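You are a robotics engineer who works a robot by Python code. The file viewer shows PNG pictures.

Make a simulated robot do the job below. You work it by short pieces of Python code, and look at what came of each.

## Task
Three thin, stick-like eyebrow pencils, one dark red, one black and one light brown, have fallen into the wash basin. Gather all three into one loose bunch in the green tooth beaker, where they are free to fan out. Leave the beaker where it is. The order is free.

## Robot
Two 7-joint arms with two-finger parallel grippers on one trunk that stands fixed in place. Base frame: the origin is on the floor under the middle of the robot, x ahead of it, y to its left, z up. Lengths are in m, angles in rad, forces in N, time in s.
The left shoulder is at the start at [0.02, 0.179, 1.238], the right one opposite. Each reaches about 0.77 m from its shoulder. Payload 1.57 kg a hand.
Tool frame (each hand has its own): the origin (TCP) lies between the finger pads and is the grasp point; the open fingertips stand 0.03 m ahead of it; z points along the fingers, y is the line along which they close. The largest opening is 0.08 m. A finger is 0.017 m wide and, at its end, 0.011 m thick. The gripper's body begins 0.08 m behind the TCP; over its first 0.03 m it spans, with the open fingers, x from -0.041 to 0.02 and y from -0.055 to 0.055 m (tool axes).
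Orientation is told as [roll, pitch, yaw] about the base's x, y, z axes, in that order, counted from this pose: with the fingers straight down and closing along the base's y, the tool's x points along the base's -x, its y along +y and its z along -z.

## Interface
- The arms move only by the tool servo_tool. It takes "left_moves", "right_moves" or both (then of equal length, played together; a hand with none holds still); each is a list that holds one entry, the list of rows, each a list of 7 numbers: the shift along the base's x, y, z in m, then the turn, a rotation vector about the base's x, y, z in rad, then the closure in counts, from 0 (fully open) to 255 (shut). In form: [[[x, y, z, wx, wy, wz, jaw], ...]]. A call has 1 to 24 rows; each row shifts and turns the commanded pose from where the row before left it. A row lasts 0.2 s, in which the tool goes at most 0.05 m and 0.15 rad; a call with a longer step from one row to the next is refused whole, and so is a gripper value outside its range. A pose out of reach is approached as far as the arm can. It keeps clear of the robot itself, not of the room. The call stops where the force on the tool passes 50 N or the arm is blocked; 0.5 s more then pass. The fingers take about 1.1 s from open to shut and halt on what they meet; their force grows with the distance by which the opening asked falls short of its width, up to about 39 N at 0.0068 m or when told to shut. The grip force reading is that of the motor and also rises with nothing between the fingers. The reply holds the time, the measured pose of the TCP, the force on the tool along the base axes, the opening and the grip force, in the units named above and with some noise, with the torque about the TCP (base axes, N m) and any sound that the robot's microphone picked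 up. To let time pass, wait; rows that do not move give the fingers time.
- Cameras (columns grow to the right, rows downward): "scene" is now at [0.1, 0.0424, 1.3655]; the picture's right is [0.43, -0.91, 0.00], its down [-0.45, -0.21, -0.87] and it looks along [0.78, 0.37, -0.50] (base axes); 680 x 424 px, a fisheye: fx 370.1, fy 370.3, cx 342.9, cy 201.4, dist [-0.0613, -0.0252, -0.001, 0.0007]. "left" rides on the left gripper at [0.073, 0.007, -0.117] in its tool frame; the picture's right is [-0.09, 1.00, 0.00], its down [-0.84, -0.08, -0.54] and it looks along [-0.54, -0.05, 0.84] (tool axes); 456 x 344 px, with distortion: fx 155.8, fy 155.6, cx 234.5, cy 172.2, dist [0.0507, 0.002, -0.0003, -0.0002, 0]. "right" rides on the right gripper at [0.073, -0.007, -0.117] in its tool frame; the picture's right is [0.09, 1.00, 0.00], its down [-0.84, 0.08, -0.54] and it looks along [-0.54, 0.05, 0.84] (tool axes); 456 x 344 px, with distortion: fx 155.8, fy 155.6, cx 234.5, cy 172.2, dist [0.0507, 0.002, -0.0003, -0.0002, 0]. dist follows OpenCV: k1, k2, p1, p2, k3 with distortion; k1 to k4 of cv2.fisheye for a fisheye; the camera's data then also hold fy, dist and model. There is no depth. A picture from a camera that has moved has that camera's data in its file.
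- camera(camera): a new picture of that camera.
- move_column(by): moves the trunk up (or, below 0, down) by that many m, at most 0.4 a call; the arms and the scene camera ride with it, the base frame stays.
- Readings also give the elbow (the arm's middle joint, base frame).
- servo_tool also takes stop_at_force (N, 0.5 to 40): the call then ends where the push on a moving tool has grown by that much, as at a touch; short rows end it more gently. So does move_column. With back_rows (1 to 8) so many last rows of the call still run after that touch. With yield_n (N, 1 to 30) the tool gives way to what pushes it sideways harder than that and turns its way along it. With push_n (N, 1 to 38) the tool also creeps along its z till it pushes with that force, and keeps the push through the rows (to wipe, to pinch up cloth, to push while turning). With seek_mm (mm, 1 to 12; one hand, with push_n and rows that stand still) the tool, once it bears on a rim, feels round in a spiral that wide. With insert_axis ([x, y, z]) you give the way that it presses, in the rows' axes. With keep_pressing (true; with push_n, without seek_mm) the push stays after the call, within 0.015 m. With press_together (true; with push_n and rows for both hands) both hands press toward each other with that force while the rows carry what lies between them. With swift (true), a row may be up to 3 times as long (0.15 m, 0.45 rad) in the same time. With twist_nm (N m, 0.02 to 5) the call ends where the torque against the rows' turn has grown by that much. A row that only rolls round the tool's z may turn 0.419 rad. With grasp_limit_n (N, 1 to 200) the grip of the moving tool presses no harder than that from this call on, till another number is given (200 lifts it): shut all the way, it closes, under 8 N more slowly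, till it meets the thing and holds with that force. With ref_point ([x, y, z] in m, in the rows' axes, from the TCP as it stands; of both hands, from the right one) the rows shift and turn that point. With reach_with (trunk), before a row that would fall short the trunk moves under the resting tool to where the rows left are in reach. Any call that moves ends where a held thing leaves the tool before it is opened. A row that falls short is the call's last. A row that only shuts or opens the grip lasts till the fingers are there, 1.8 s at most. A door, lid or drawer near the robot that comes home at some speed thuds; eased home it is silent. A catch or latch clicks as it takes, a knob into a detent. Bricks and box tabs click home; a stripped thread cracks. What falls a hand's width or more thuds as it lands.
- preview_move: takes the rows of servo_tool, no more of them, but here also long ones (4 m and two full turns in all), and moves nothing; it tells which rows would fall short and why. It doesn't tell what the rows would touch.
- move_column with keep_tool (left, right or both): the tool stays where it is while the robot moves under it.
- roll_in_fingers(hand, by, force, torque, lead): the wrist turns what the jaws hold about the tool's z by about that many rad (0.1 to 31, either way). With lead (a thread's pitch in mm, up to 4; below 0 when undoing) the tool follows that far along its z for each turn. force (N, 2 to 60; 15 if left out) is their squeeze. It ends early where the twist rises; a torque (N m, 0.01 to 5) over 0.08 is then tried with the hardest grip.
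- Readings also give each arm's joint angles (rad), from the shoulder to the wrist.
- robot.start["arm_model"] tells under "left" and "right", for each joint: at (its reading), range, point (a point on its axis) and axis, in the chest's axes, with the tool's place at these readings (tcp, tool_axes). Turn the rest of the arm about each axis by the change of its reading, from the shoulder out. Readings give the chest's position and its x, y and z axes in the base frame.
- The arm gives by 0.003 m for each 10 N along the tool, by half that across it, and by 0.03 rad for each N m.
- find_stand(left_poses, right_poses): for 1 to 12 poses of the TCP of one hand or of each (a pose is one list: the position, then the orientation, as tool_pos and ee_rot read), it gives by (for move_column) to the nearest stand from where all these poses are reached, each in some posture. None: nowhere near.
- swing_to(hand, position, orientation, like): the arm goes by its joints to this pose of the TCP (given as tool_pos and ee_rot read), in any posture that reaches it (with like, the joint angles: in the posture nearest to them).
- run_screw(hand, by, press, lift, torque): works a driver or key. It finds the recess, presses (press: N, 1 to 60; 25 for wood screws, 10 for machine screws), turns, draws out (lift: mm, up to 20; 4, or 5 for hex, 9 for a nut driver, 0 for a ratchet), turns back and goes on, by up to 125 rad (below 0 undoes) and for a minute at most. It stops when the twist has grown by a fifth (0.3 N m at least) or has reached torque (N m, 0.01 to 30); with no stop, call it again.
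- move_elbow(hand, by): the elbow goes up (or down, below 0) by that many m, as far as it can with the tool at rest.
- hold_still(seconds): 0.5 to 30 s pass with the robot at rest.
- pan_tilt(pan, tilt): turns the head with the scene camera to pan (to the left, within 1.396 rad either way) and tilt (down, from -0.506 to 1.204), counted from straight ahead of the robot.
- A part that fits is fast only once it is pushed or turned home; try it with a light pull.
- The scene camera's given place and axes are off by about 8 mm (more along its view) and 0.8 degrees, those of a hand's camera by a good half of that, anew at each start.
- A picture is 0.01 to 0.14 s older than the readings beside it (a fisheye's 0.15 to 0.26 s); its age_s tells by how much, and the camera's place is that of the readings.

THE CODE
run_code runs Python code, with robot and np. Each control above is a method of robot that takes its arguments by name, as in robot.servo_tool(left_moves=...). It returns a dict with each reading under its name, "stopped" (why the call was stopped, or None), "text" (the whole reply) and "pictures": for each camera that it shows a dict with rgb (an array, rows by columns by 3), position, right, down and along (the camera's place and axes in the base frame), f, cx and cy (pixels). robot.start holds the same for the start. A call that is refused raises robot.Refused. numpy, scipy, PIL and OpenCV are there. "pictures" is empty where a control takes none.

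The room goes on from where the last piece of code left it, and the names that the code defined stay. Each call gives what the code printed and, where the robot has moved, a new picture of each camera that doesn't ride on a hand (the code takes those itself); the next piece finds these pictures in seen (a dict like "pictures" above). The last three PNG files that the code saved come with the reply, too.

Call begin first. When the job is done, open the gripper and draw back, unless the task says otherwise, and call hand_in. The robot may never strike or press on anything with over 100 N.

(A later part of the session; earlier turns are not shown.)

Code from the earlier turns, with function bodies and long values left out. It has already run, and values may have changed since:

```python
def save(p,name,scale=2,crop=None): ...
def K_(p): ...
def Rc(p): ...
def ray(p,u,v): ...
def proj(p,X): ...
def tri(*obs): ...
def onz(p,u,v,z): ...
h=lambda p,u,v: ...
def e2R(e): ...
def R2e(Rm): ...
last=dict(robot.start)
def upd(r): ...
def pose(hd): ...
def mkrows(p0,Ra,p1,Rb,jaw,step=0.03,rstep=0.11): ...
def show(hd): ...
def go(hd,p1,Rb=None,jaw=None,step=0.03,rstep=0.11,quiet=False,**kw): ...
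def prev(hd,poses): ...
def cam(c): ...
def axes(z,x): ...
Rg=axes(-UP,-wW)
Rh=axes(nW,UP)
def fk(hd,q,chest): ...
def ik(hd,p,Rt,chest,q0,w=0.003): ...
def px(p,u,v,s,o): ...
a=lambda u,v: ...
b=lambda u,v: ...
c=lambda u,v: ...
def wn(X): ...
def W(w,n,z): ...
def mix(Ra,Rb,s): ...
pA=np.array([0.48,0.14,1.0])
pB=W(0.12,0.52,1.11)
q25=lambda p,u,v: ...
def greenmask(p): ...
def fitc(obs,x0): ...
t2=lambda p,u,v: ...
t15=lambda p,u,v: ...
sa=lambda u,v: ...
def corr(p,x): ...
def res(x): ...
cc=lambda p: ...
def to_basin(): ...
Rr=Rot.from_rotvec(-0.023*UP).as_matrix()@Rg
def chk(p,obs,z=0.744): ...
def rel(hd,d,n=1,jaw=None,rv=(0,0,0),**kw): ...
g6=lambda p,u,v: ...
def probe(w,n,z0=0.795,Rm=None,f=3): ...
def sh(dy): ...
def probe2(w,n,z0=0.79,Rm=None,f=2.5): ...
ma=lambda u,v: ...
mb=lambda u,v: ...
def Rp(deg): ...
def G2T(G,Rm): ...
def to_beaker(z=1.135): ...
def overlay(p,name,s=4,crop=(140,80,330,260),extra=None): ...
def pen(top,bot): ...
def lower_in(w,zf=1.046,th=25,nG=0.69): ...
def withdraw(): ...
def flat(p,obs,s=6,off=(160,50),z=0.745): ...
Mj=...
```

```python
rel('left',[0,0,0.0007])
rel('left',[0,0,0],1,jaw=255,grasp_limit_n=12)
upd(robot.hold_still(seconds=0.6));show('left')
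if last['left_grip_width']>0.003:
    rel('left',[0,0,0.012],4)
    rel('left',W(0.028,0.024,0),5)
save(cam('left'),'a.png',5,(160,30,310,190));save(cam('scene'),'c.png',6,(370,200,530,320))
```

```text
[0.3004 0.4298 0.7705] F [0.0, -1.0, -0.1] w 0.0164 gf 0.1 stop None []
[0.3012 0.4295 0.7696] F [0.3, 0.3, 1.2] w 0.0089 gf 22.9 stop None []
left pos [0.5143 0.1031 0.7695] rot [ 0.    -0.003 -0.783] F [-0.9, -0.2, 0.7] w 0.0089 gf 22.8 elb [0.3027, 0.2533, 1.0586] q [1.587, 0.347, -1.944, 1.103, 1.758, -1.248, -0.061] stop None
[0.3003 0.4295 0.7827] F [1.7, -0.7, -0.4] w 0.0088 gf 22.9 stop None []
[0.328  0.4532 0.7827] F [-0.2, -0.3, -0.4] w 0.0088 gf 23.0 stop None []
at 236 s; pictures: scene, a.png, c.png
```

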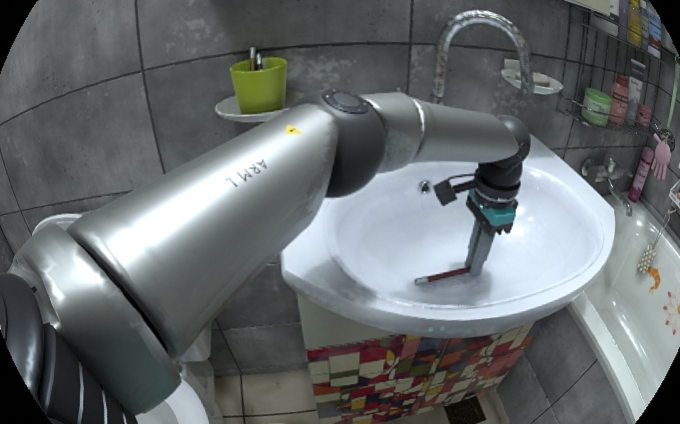

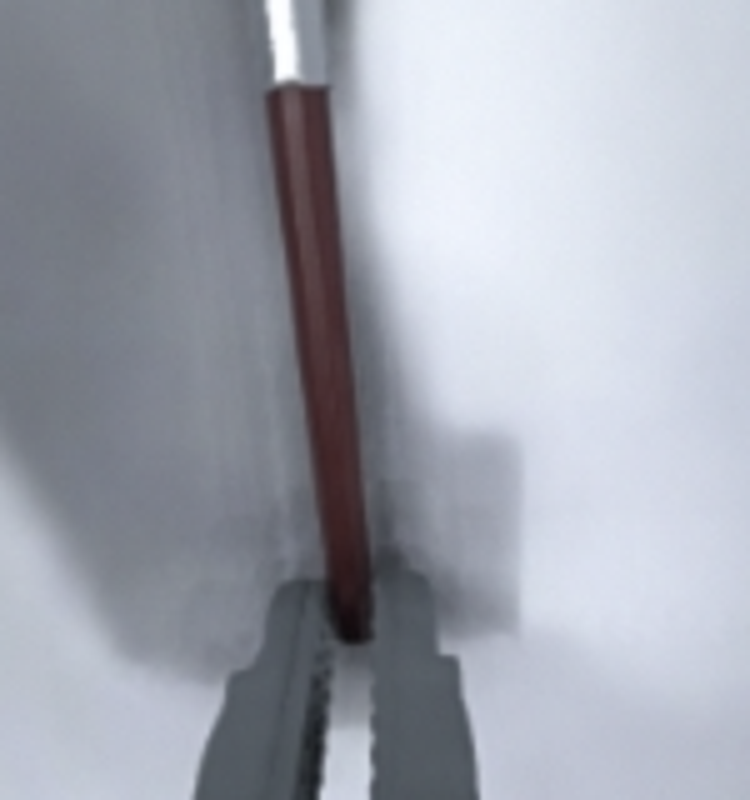

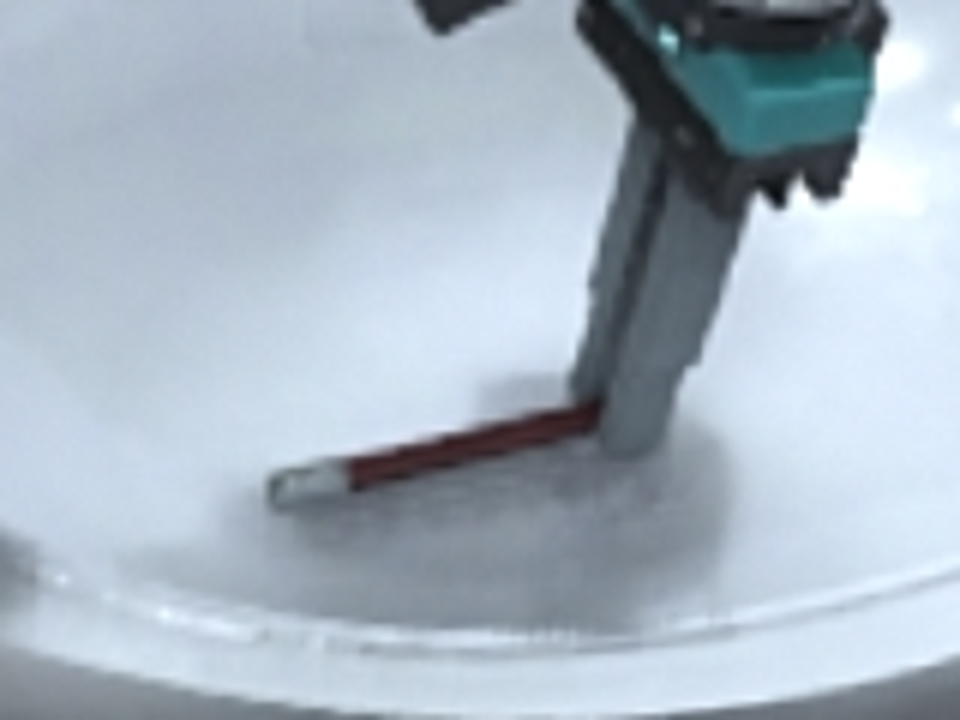

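```python
r=rel('left',[0,0,-0.0118],10,stop_at_force=2.5)
rel('left',[0,0,0],1,jaw=198);upd(robot.hold_still(seconds=0.6))
rel('left',[0,0,0.018],4)
go('left',W(0.267,0.4545,0.79),Rr,step=0.012,quiet=True);upd(robot.hold_still(seconds=0.6));print(wn(last['left_tool_pos']))
Mj=cam('left');save(Mj,'a.png',6,(170,70,300,210));save(cam('scene'),'c.png',6,(370,200,530,320))
```

```text
[0.3273 0.4529 0.771 ] F [0.1, -0.7, 1.0] w 0.0088 gf 23.6 stop None []
[0.3274 0.4529 0.7709] F [0.5, -0.2, -0.3] w 0.0177 gf 0.0 stop None []
[0.3287 0.4533 0.7885] F [0.2, 0.1, 0.0] w 0.0177 gf 0.0 stop None []
[0.2677 0.4546 0.7908]
at 243 s; pictures: scene, a.png, c.png
```

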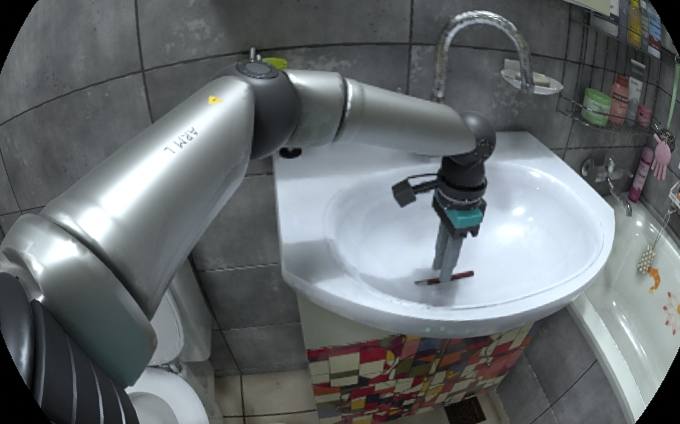

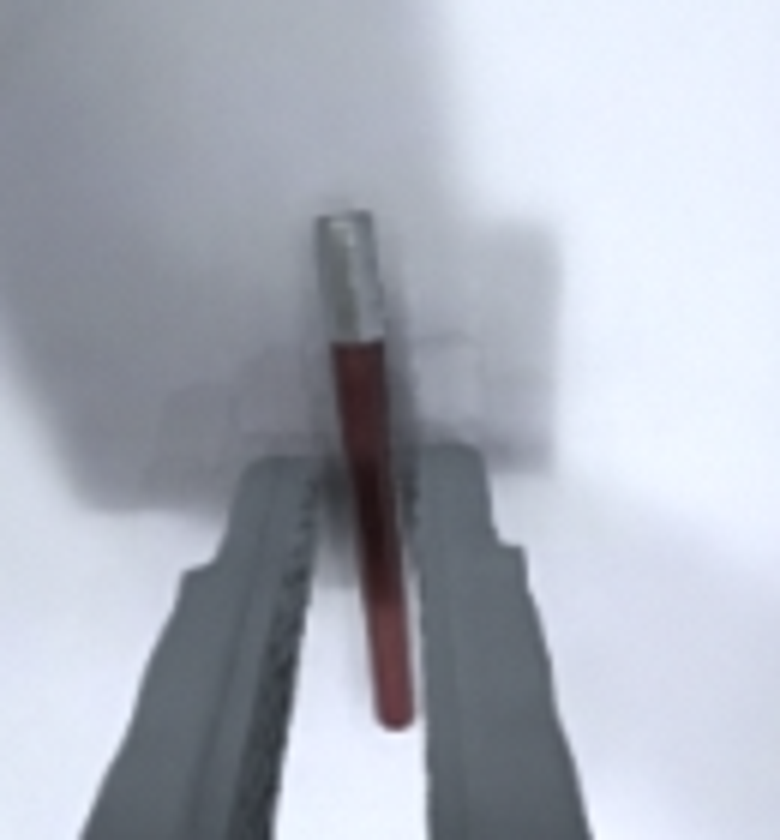

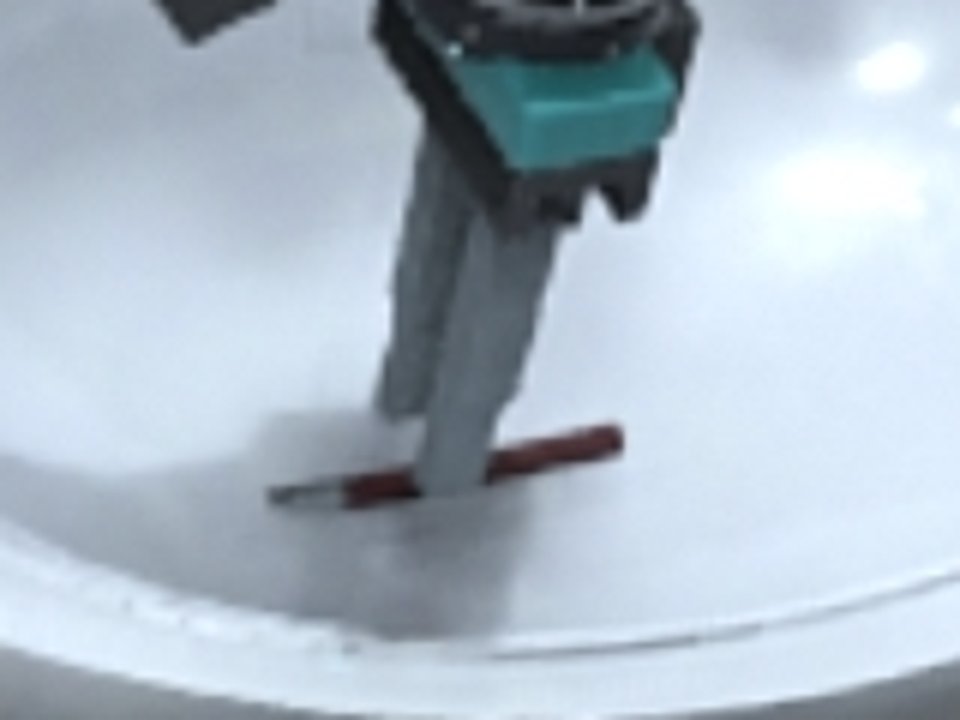

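```python
rel('left',W(-0.003,0,-0.004))
r=rel('left',[0,0,-0.022],18,stop_at_force=2.5)
if last['left_tool_pos'][2]<0.7725:
    rel('left',[0,0,0.0007])
    rel('left',[0,0,0],1,jaw=255,grasp_limit_n=12)
    upd(robot.hold_still(seconds=0.6));show('left')
    if last['left_grip_width']>0.003:
        rel('left',[0,0,0.012],4); rel('left',[0,0,0.04],4)
Me=cam('left');save(Me,'b.png',6,(170,70,300,210));save(cam('scene'),'c.png',6,(370,200,530,320))
```

```text
[0.2639 0.4551 0.7869] F [-0.3, 0.3, 0.3] w 0.0177 gf 0.1 stop None []
[0.2628 0.4555 0.7702] F [-0.5, 0.5, 0.1] w 0.0177 gf 0.1 stop stopped in row 17 (left hand): the force on the tool changed by as much as was asked; the commanded pose now lies on the row's line, as far along as the tool got []
[0.2635 0.4554 0.7717] F [-0.1, 0.3, -0.3] w 0.0177 gf 0.1 stop None []
[0.2635 0.4553 0.7718] F [-0.7, 0.5, -0.1] w 0.0087 gf 24.8 stop None []
left pos [0.5048 0.1478 0.7717] rot [-0.002 -0.002 -0.784] F [0.3, 0.0, -0.2] w 0.0086 gf 24.7 elb [0.2893, 0.2932, 1.0616] q [1.593, 0.485, -1.937, 1.213, 1.721, -1.243, -0.084] stop None
[0.2641 0.455  0.7826] F [0.1, 0.2, -0.3] w 0.0086 gf 24.5 stop None []
[0.2632 0.4547 0.8216] F [-0.2, 0.7, -0.8] w 0.0086 gf 24.6 stop None []
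at 252 s; pictures: scene, b.png, c.png
```

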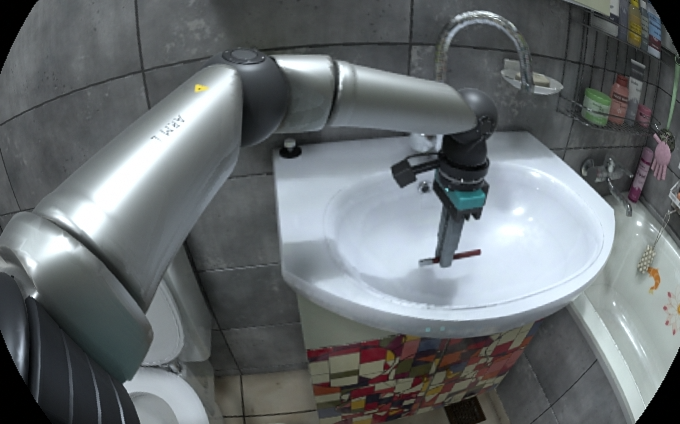

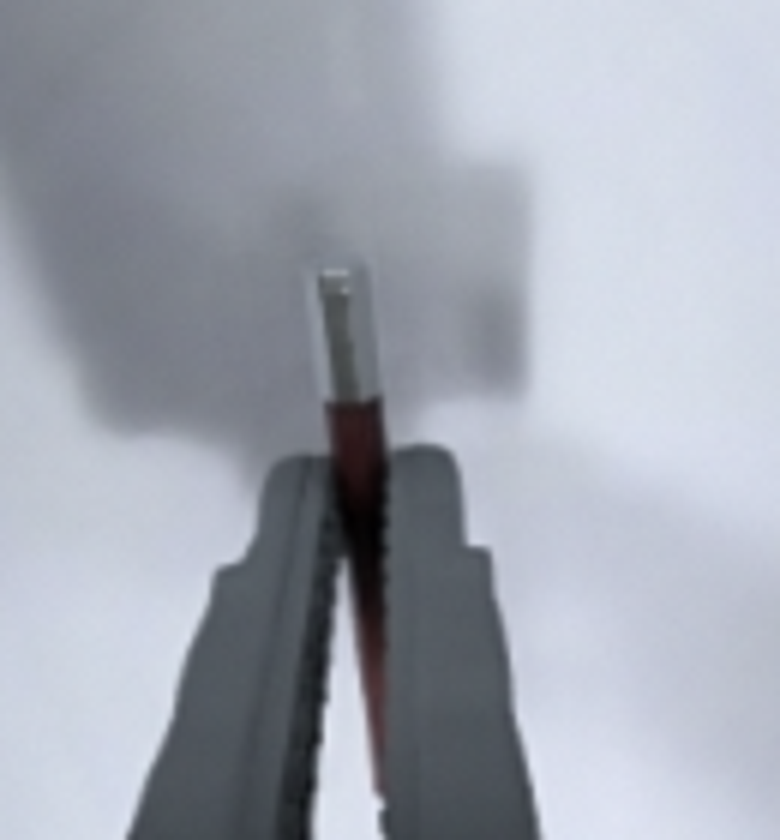

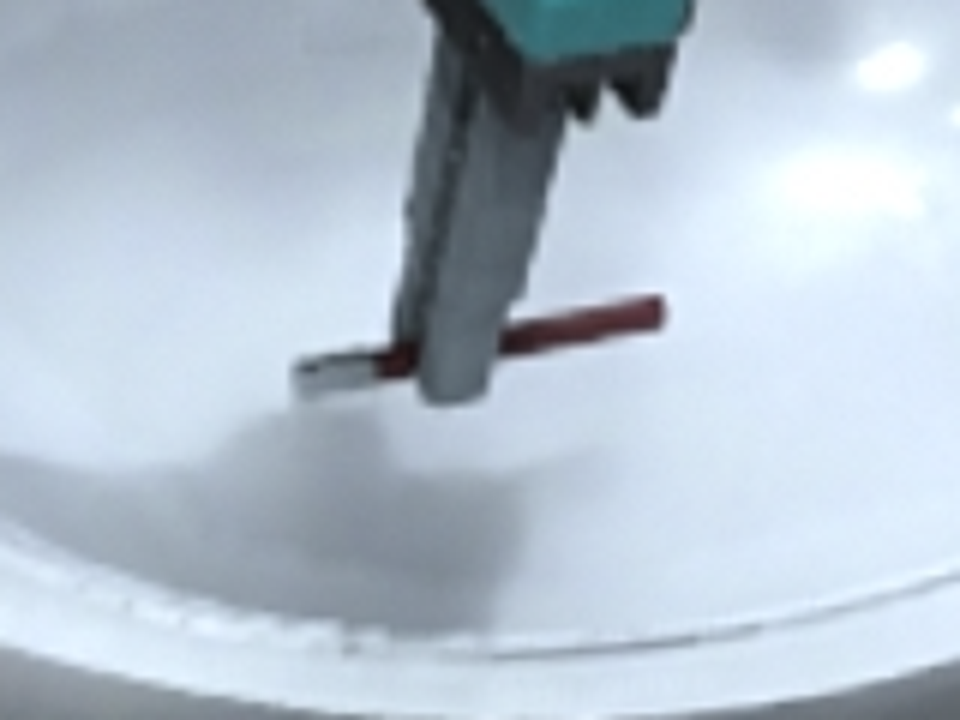

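```python
go('left',W(0.27,0.445,0.9),Rg,step=0.02,quiet=True)
to_beaker(1.14)
r=go('left',G2T(W(0.034,0.678,1.14),Rh),Rh,step=0.012,stop_at_force=4)
upd(robot.hold_still(seconds=0.5));Mg=cam('left');overlay(Mg,'a.png',extra=pen(0.038,0.070));print([wn(x) for x in pen(0.038,0.070)])
```

```text
left pos [0.4782 0.1401 0.9991] rot [ 0.004  0.003 -0.76 ] F [-0.6, -0.8, -0.2] w 0.0086 gf 24.4 elb [0.2677, 0.3008, 1.169] q [1.988, 0.52, -1.775, 1.286, 1.911, -1.684, -0.012] stop None
left pos [0.4474 0.292  1.1097] rot [-0.312  1.567 -2.637] F [-0.5, 0.6, 0.0] w 0.0086 gf 24.7 elb [0.1835, 0.325, 1.2621] q [2.552, 0.578, -2.56, 2.269, 0.742, -1.838, -0.883] stop None
left pos [0.4164 0.3823 1.1397] rot [-0.257  1.566 -2.591] F [0.2, -0.1, -0.2] w 0.0086 gf 24.5 elb [0.0988, 0.4342, 1.192] q [2.731, 1.103, -2.58, 2.356, 0.431, -1.766, -1.342] stop None
left pos [0.4774 0.4492 1.1402] rot [3.023 1.563 0.693] F [0.6, -0.1, -0.3] w 0.0086 gf 24.6 elb [0.1072, 0.4487, 1.1451] q [2.466, 1.237, -2.36, 2.046, 0.257, -1.503, -1.52] stop None
[array([0.0357, 0.68  , 1.1782]), array([0.0357, 0.6805, 1.0702])]
at 266 s; pictures: scene, a.png
```

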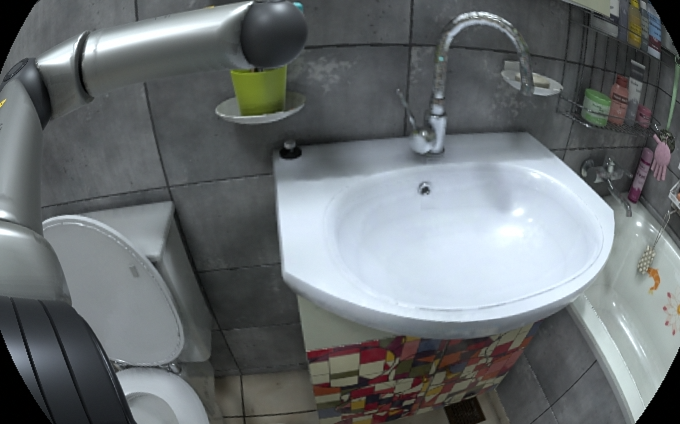

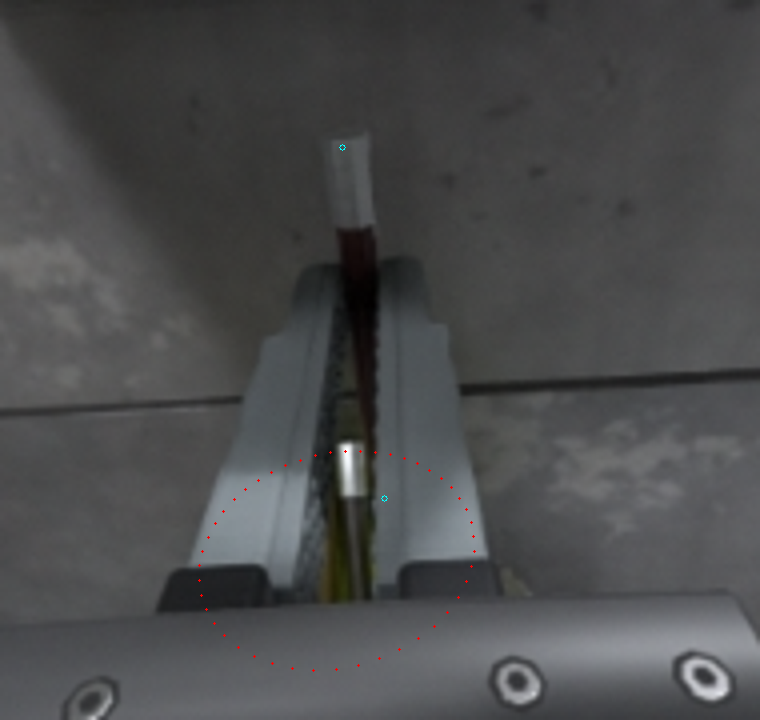

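```python
lower_in(0.0345,zf=1.05,th=23,nG=0.692)
upd(robot.hold_still(seconds=0.5));show('left');Mg=cam('left');overlay(Mg,'a.png',extra=pen(0.038,0.070));print([wn(x) for x in pen(0.038,0.070)])
```

```text
G [0.0344 0.6762 1.1008] [-0.7, -0.2, 0.4] 0.0086 [2.248, 1.299, -2.147, 2.07, 0.278, -1.529, -1.571] None
G [0.0346 0.6907 1.0702] [0.0, -0.2, -1.1] 0.0086 [2.265, 1.26, -2.068, 1.906, 0.66, -1.457, -1.721] None
G [0.0343 0.6909 1.0484] [0.1, 0.3, 0.4] 0.0086 [2.222, 1.269, -2.082, 1.92, 0.621, -1.449, -1.672] None
left pos [0.485  0.4592 1.0588] rot [ 0.007  1.171 -2.323] F [-0.3, 0.4, 0.8] w 0.0086 gf 24.4 elb [0.1169, 0.4534, 1.1241] q [2.224, 1.269, -2.082, 1.92, 0.621, -1.45, -1.672] stop None
[array([0.0341, 0.7058, 1.0837]), array([0.0345, 0.6637, 0.9842])]
at 272 s; pictures: scene, a.png
```

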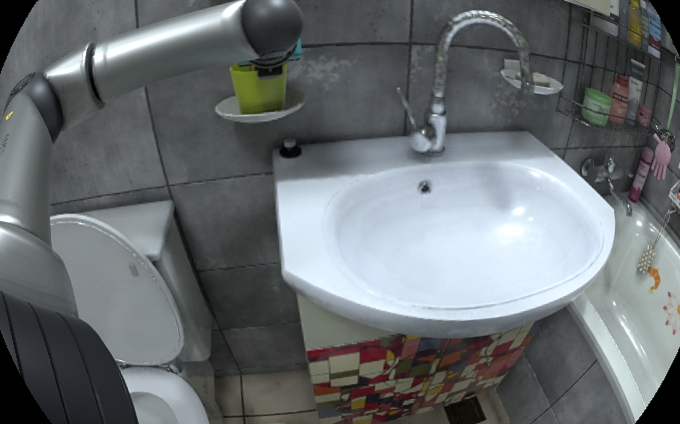

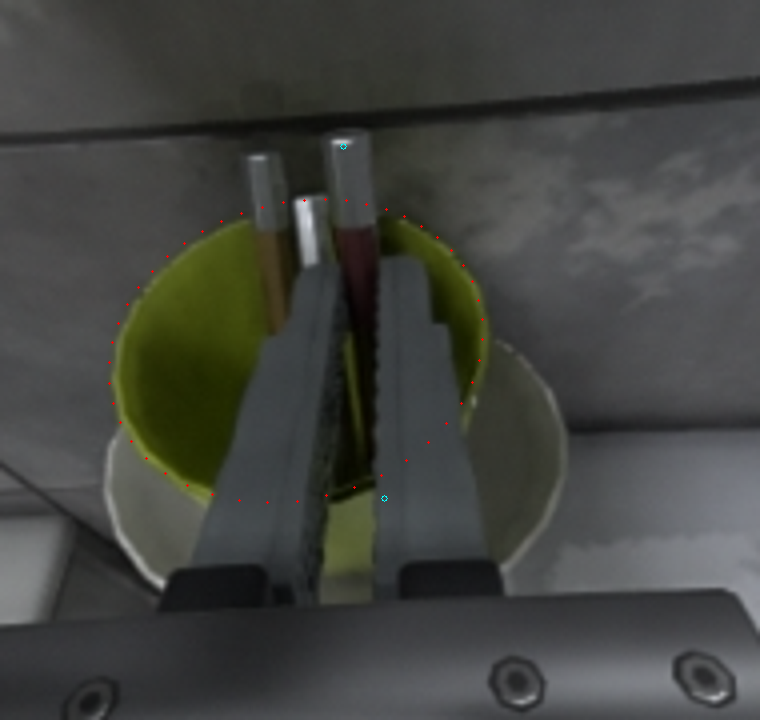

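```python
r=rel('left',[0,0,0],1,jaw=205);print([l for l in r['text'].split('\n') if 'sound' in l or 'hear' in l])
upd(robot.hold_still(seconds=1.0));show('left');Mh=cam('left');overlay(Mh,'a.png')
```

```text
[0.0343 0.667  1.0589] F [-0.1, -0.4, -0.1] w 0.0158 gf 0.1 stop None []
[]
left pos [0.485  0.4592 1.0588] rot [ 0.005  1.171 -2.323] F [0.2, 0.3, 0.2] w 0.0158 gf 0.2 elb [0.1169, 0.4534, 1.1241] q [2.224, 1.269, -2.082, 1.92, 0.621, -1.45, -1.672] stop None
at 273 s; pictures: scene, a.png
```

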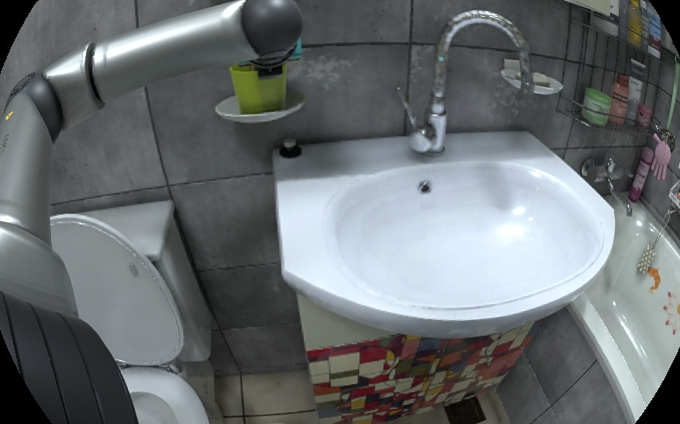

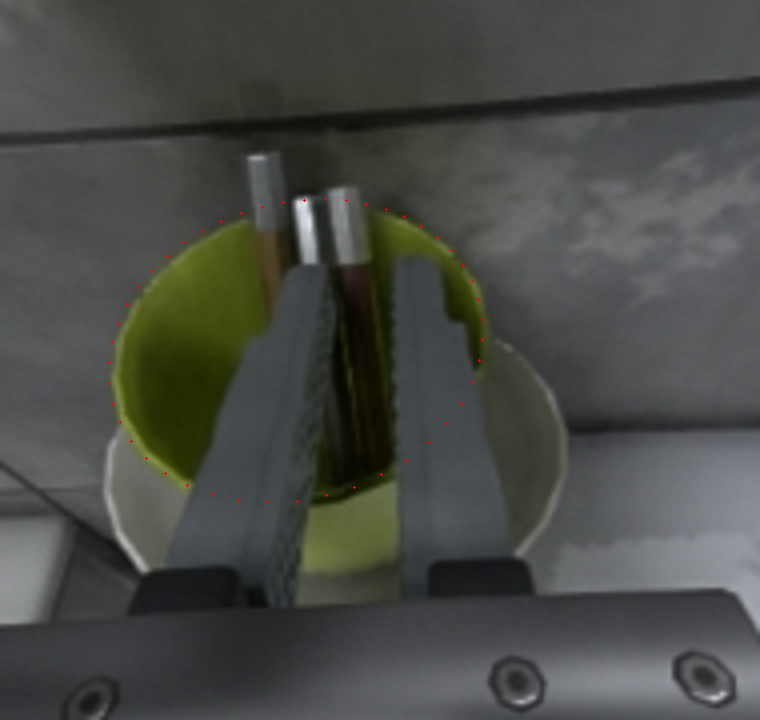

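```python
if withdraw():
    go('left',W(0.025,0.595,1.135),Rh,jaw=0);upd(robot.hold_still(seconds=1.5));Mz=cam('left');overlay(Mz,'a.png',6,(175,140,305,245))
    go('left',W(0.04,0.565,1.125),Rh,quiet=True)
    go('left',pB,Rh,quiet=True);go('left',pA,Rg,quiet=True);go('left',[0.38,0.12,1.05],Rg)
    upd(robot.hold_still(seconds=4))
    Sz=cam('scene');save(Sz,'b.png',2);overlay(Sz,'c.png',6,(190,20,330,140))
```

```text
left pos [0.4295 0.4132 1.1335] rot [-2.939  1.564  1.019] F [-0.3, -0.3, 0.0] w 0.08 gf 0.1 elb [0.1007, 0.4556, 1.1159] q [2.262, 1.333, -2.063, 2.281, 0.222, -1.73, -1.614] stop None
left pos [0.3784 0.1193 1.0505] rot [ 0.003 -0.003 -0.762] F [-0.6, 0.1, -0.4] w 0.08 gf 0.1 elb [0.2237, 0.335, 1.2092] q [2.222, 0.651, -1.778, 1.703, 2.1, -1.7, 0.269] stop None
at 292 s; pictures: scene, a.png, b.png, c.png
```

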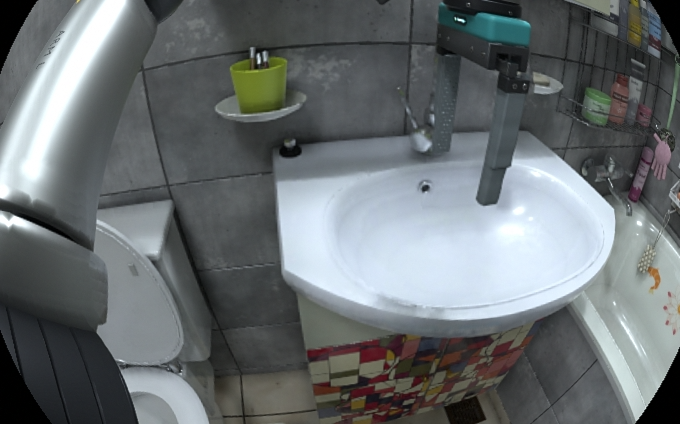

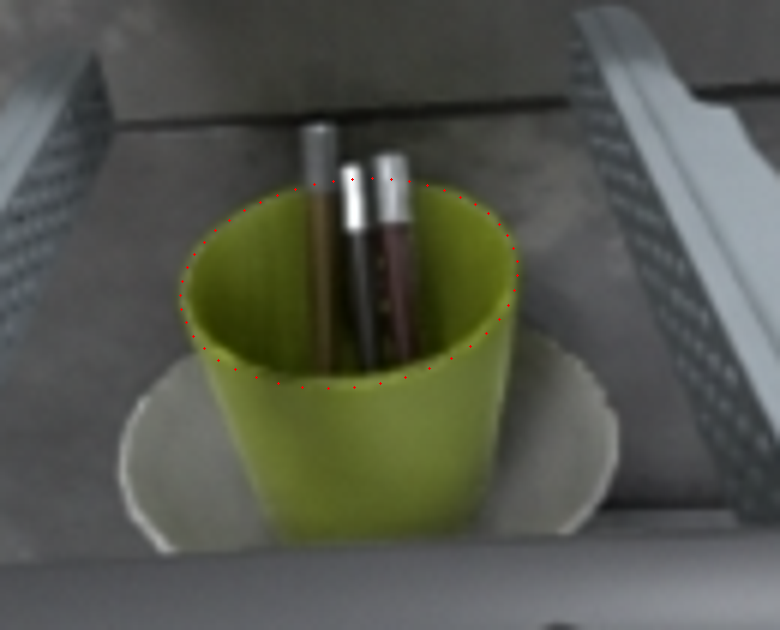

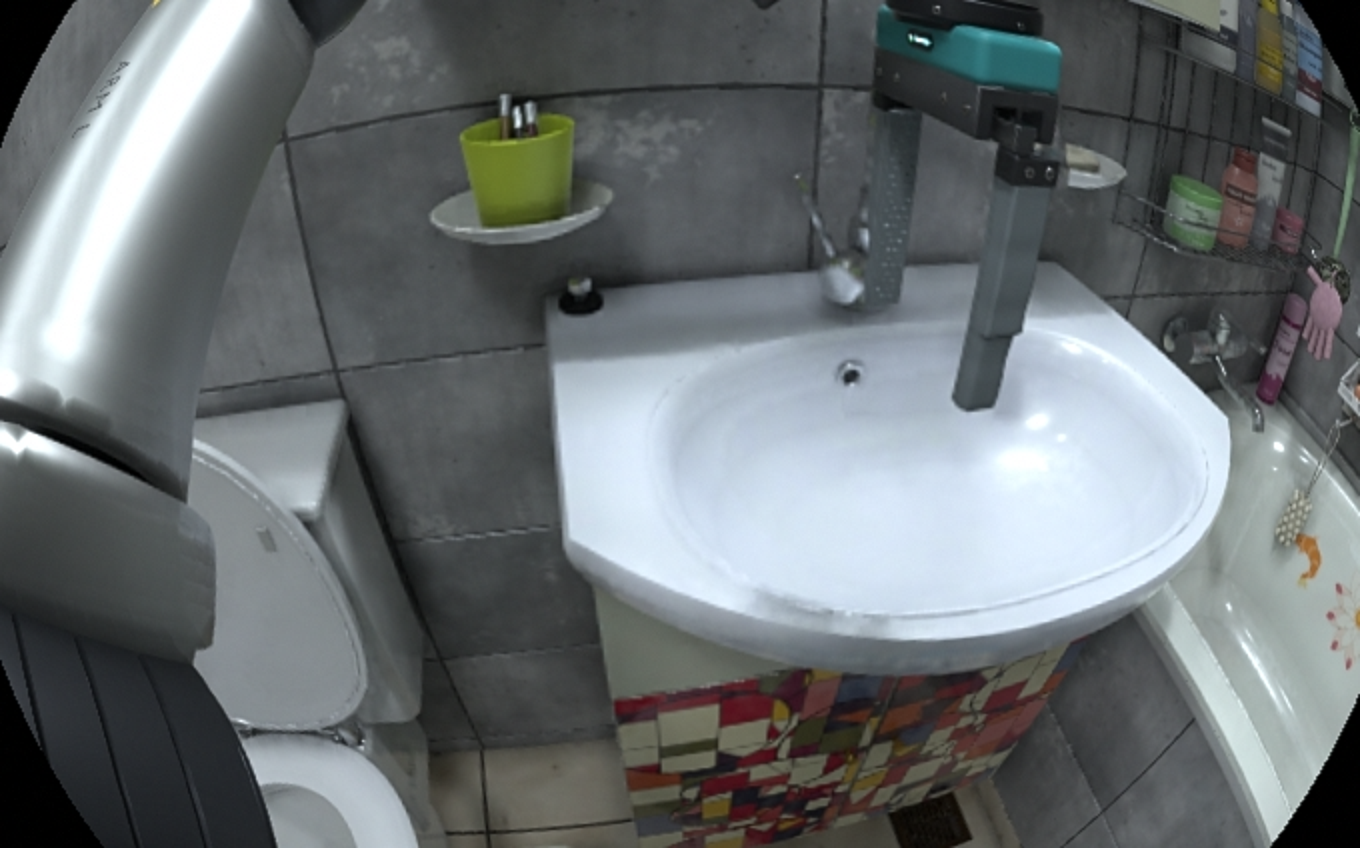

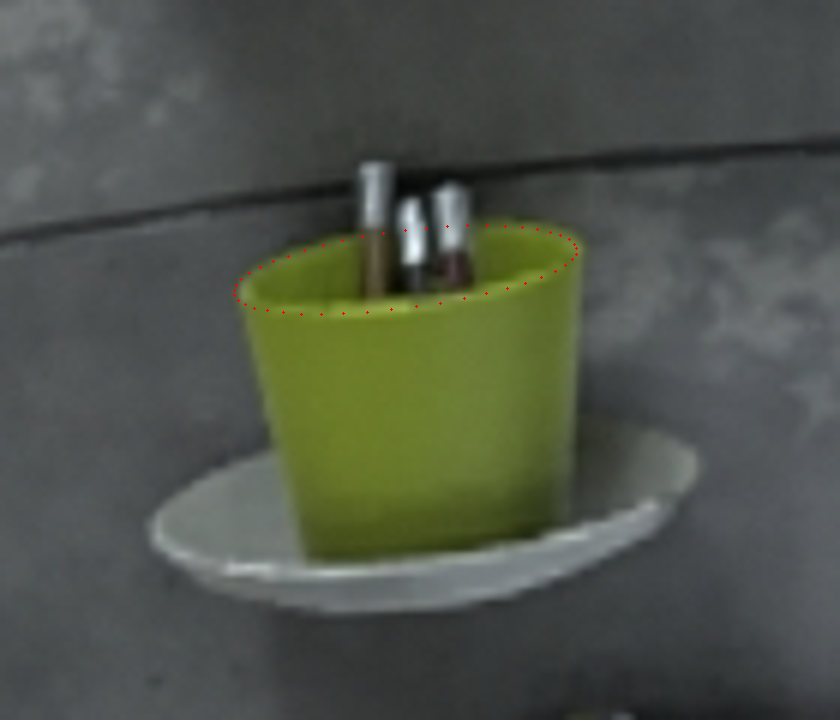

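```python
go('left',[0.33,0.02,1.05],Rg,quiet=True)
upd(robot.pan_tilt(pan=0.6,tilt=0.15));upd(robot.hold_still(seconds=1));save(cam('scene'),'a.png',2);show('left');show('right')
```

```text
left pos [0.3312 0.0185 1.0494] rot [-0.002  0.003 -0.762] F [0.3, 0.0, 0.8] w 0.08 gf 0.0 elb [0.2393, 0.273, 1.2359] q [2.251, 0.422, -1.728, 1.77, 2.203, -1.588, 0.541] stop None
right pos [ 0.3296 -0.199   1.1582] rot [-0.001 -0.001 -0.001] F [-0.8, -0.5, -0.5] w 0.0798 gf 0.1 elb [0.1579, -0.3684, 1.2485] q [2.529, 0.784, -1.843, 1.59, -0.88, 1.972, -2.285] stop None
at 295 s; pictures: scene, a.png
```

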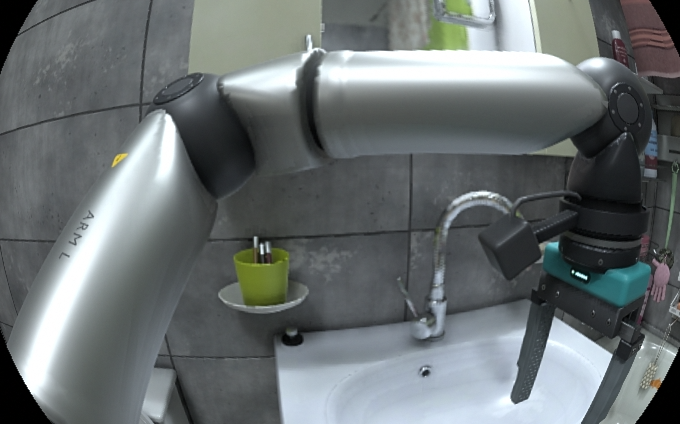

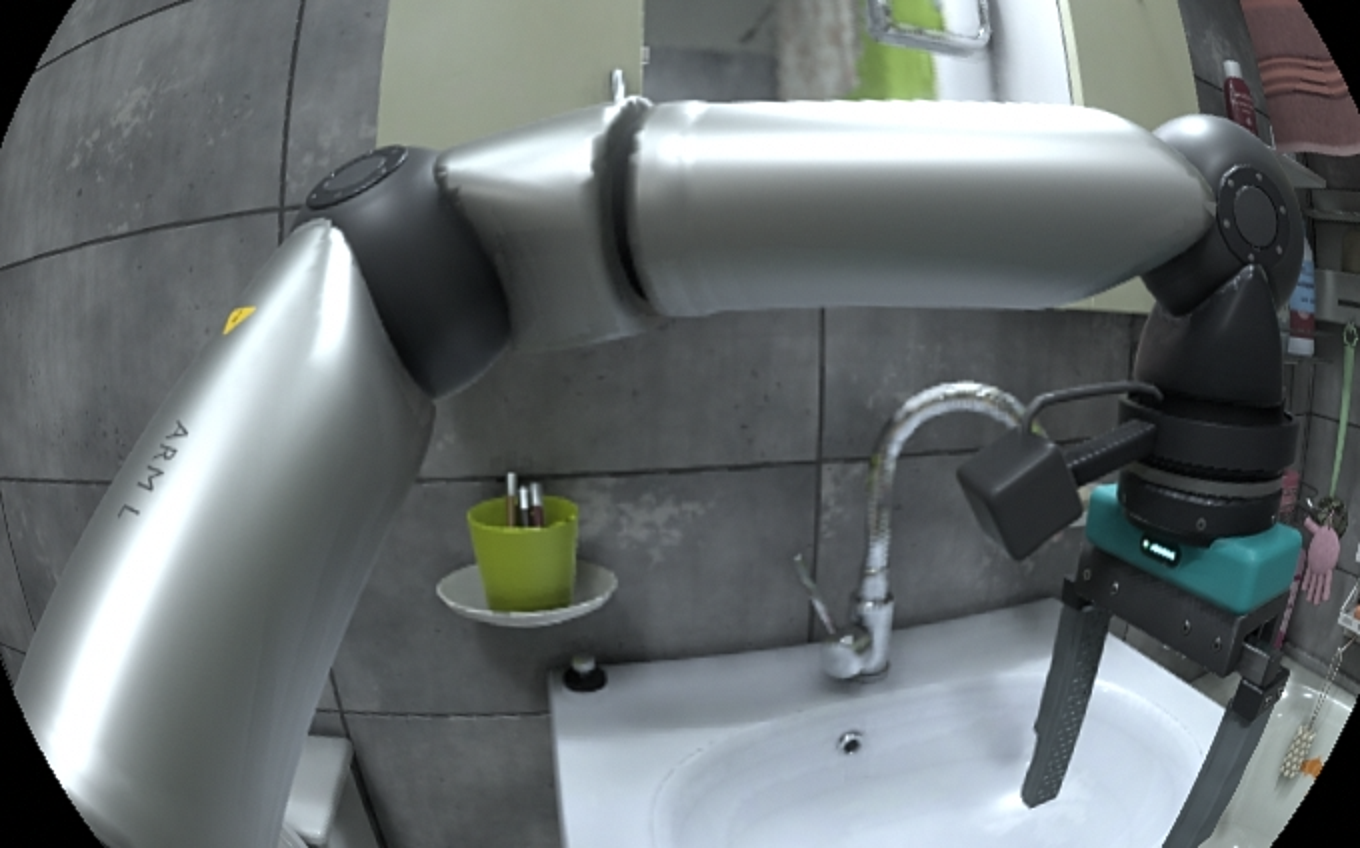

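Request:
hand_in()

```text
Handed in.
```

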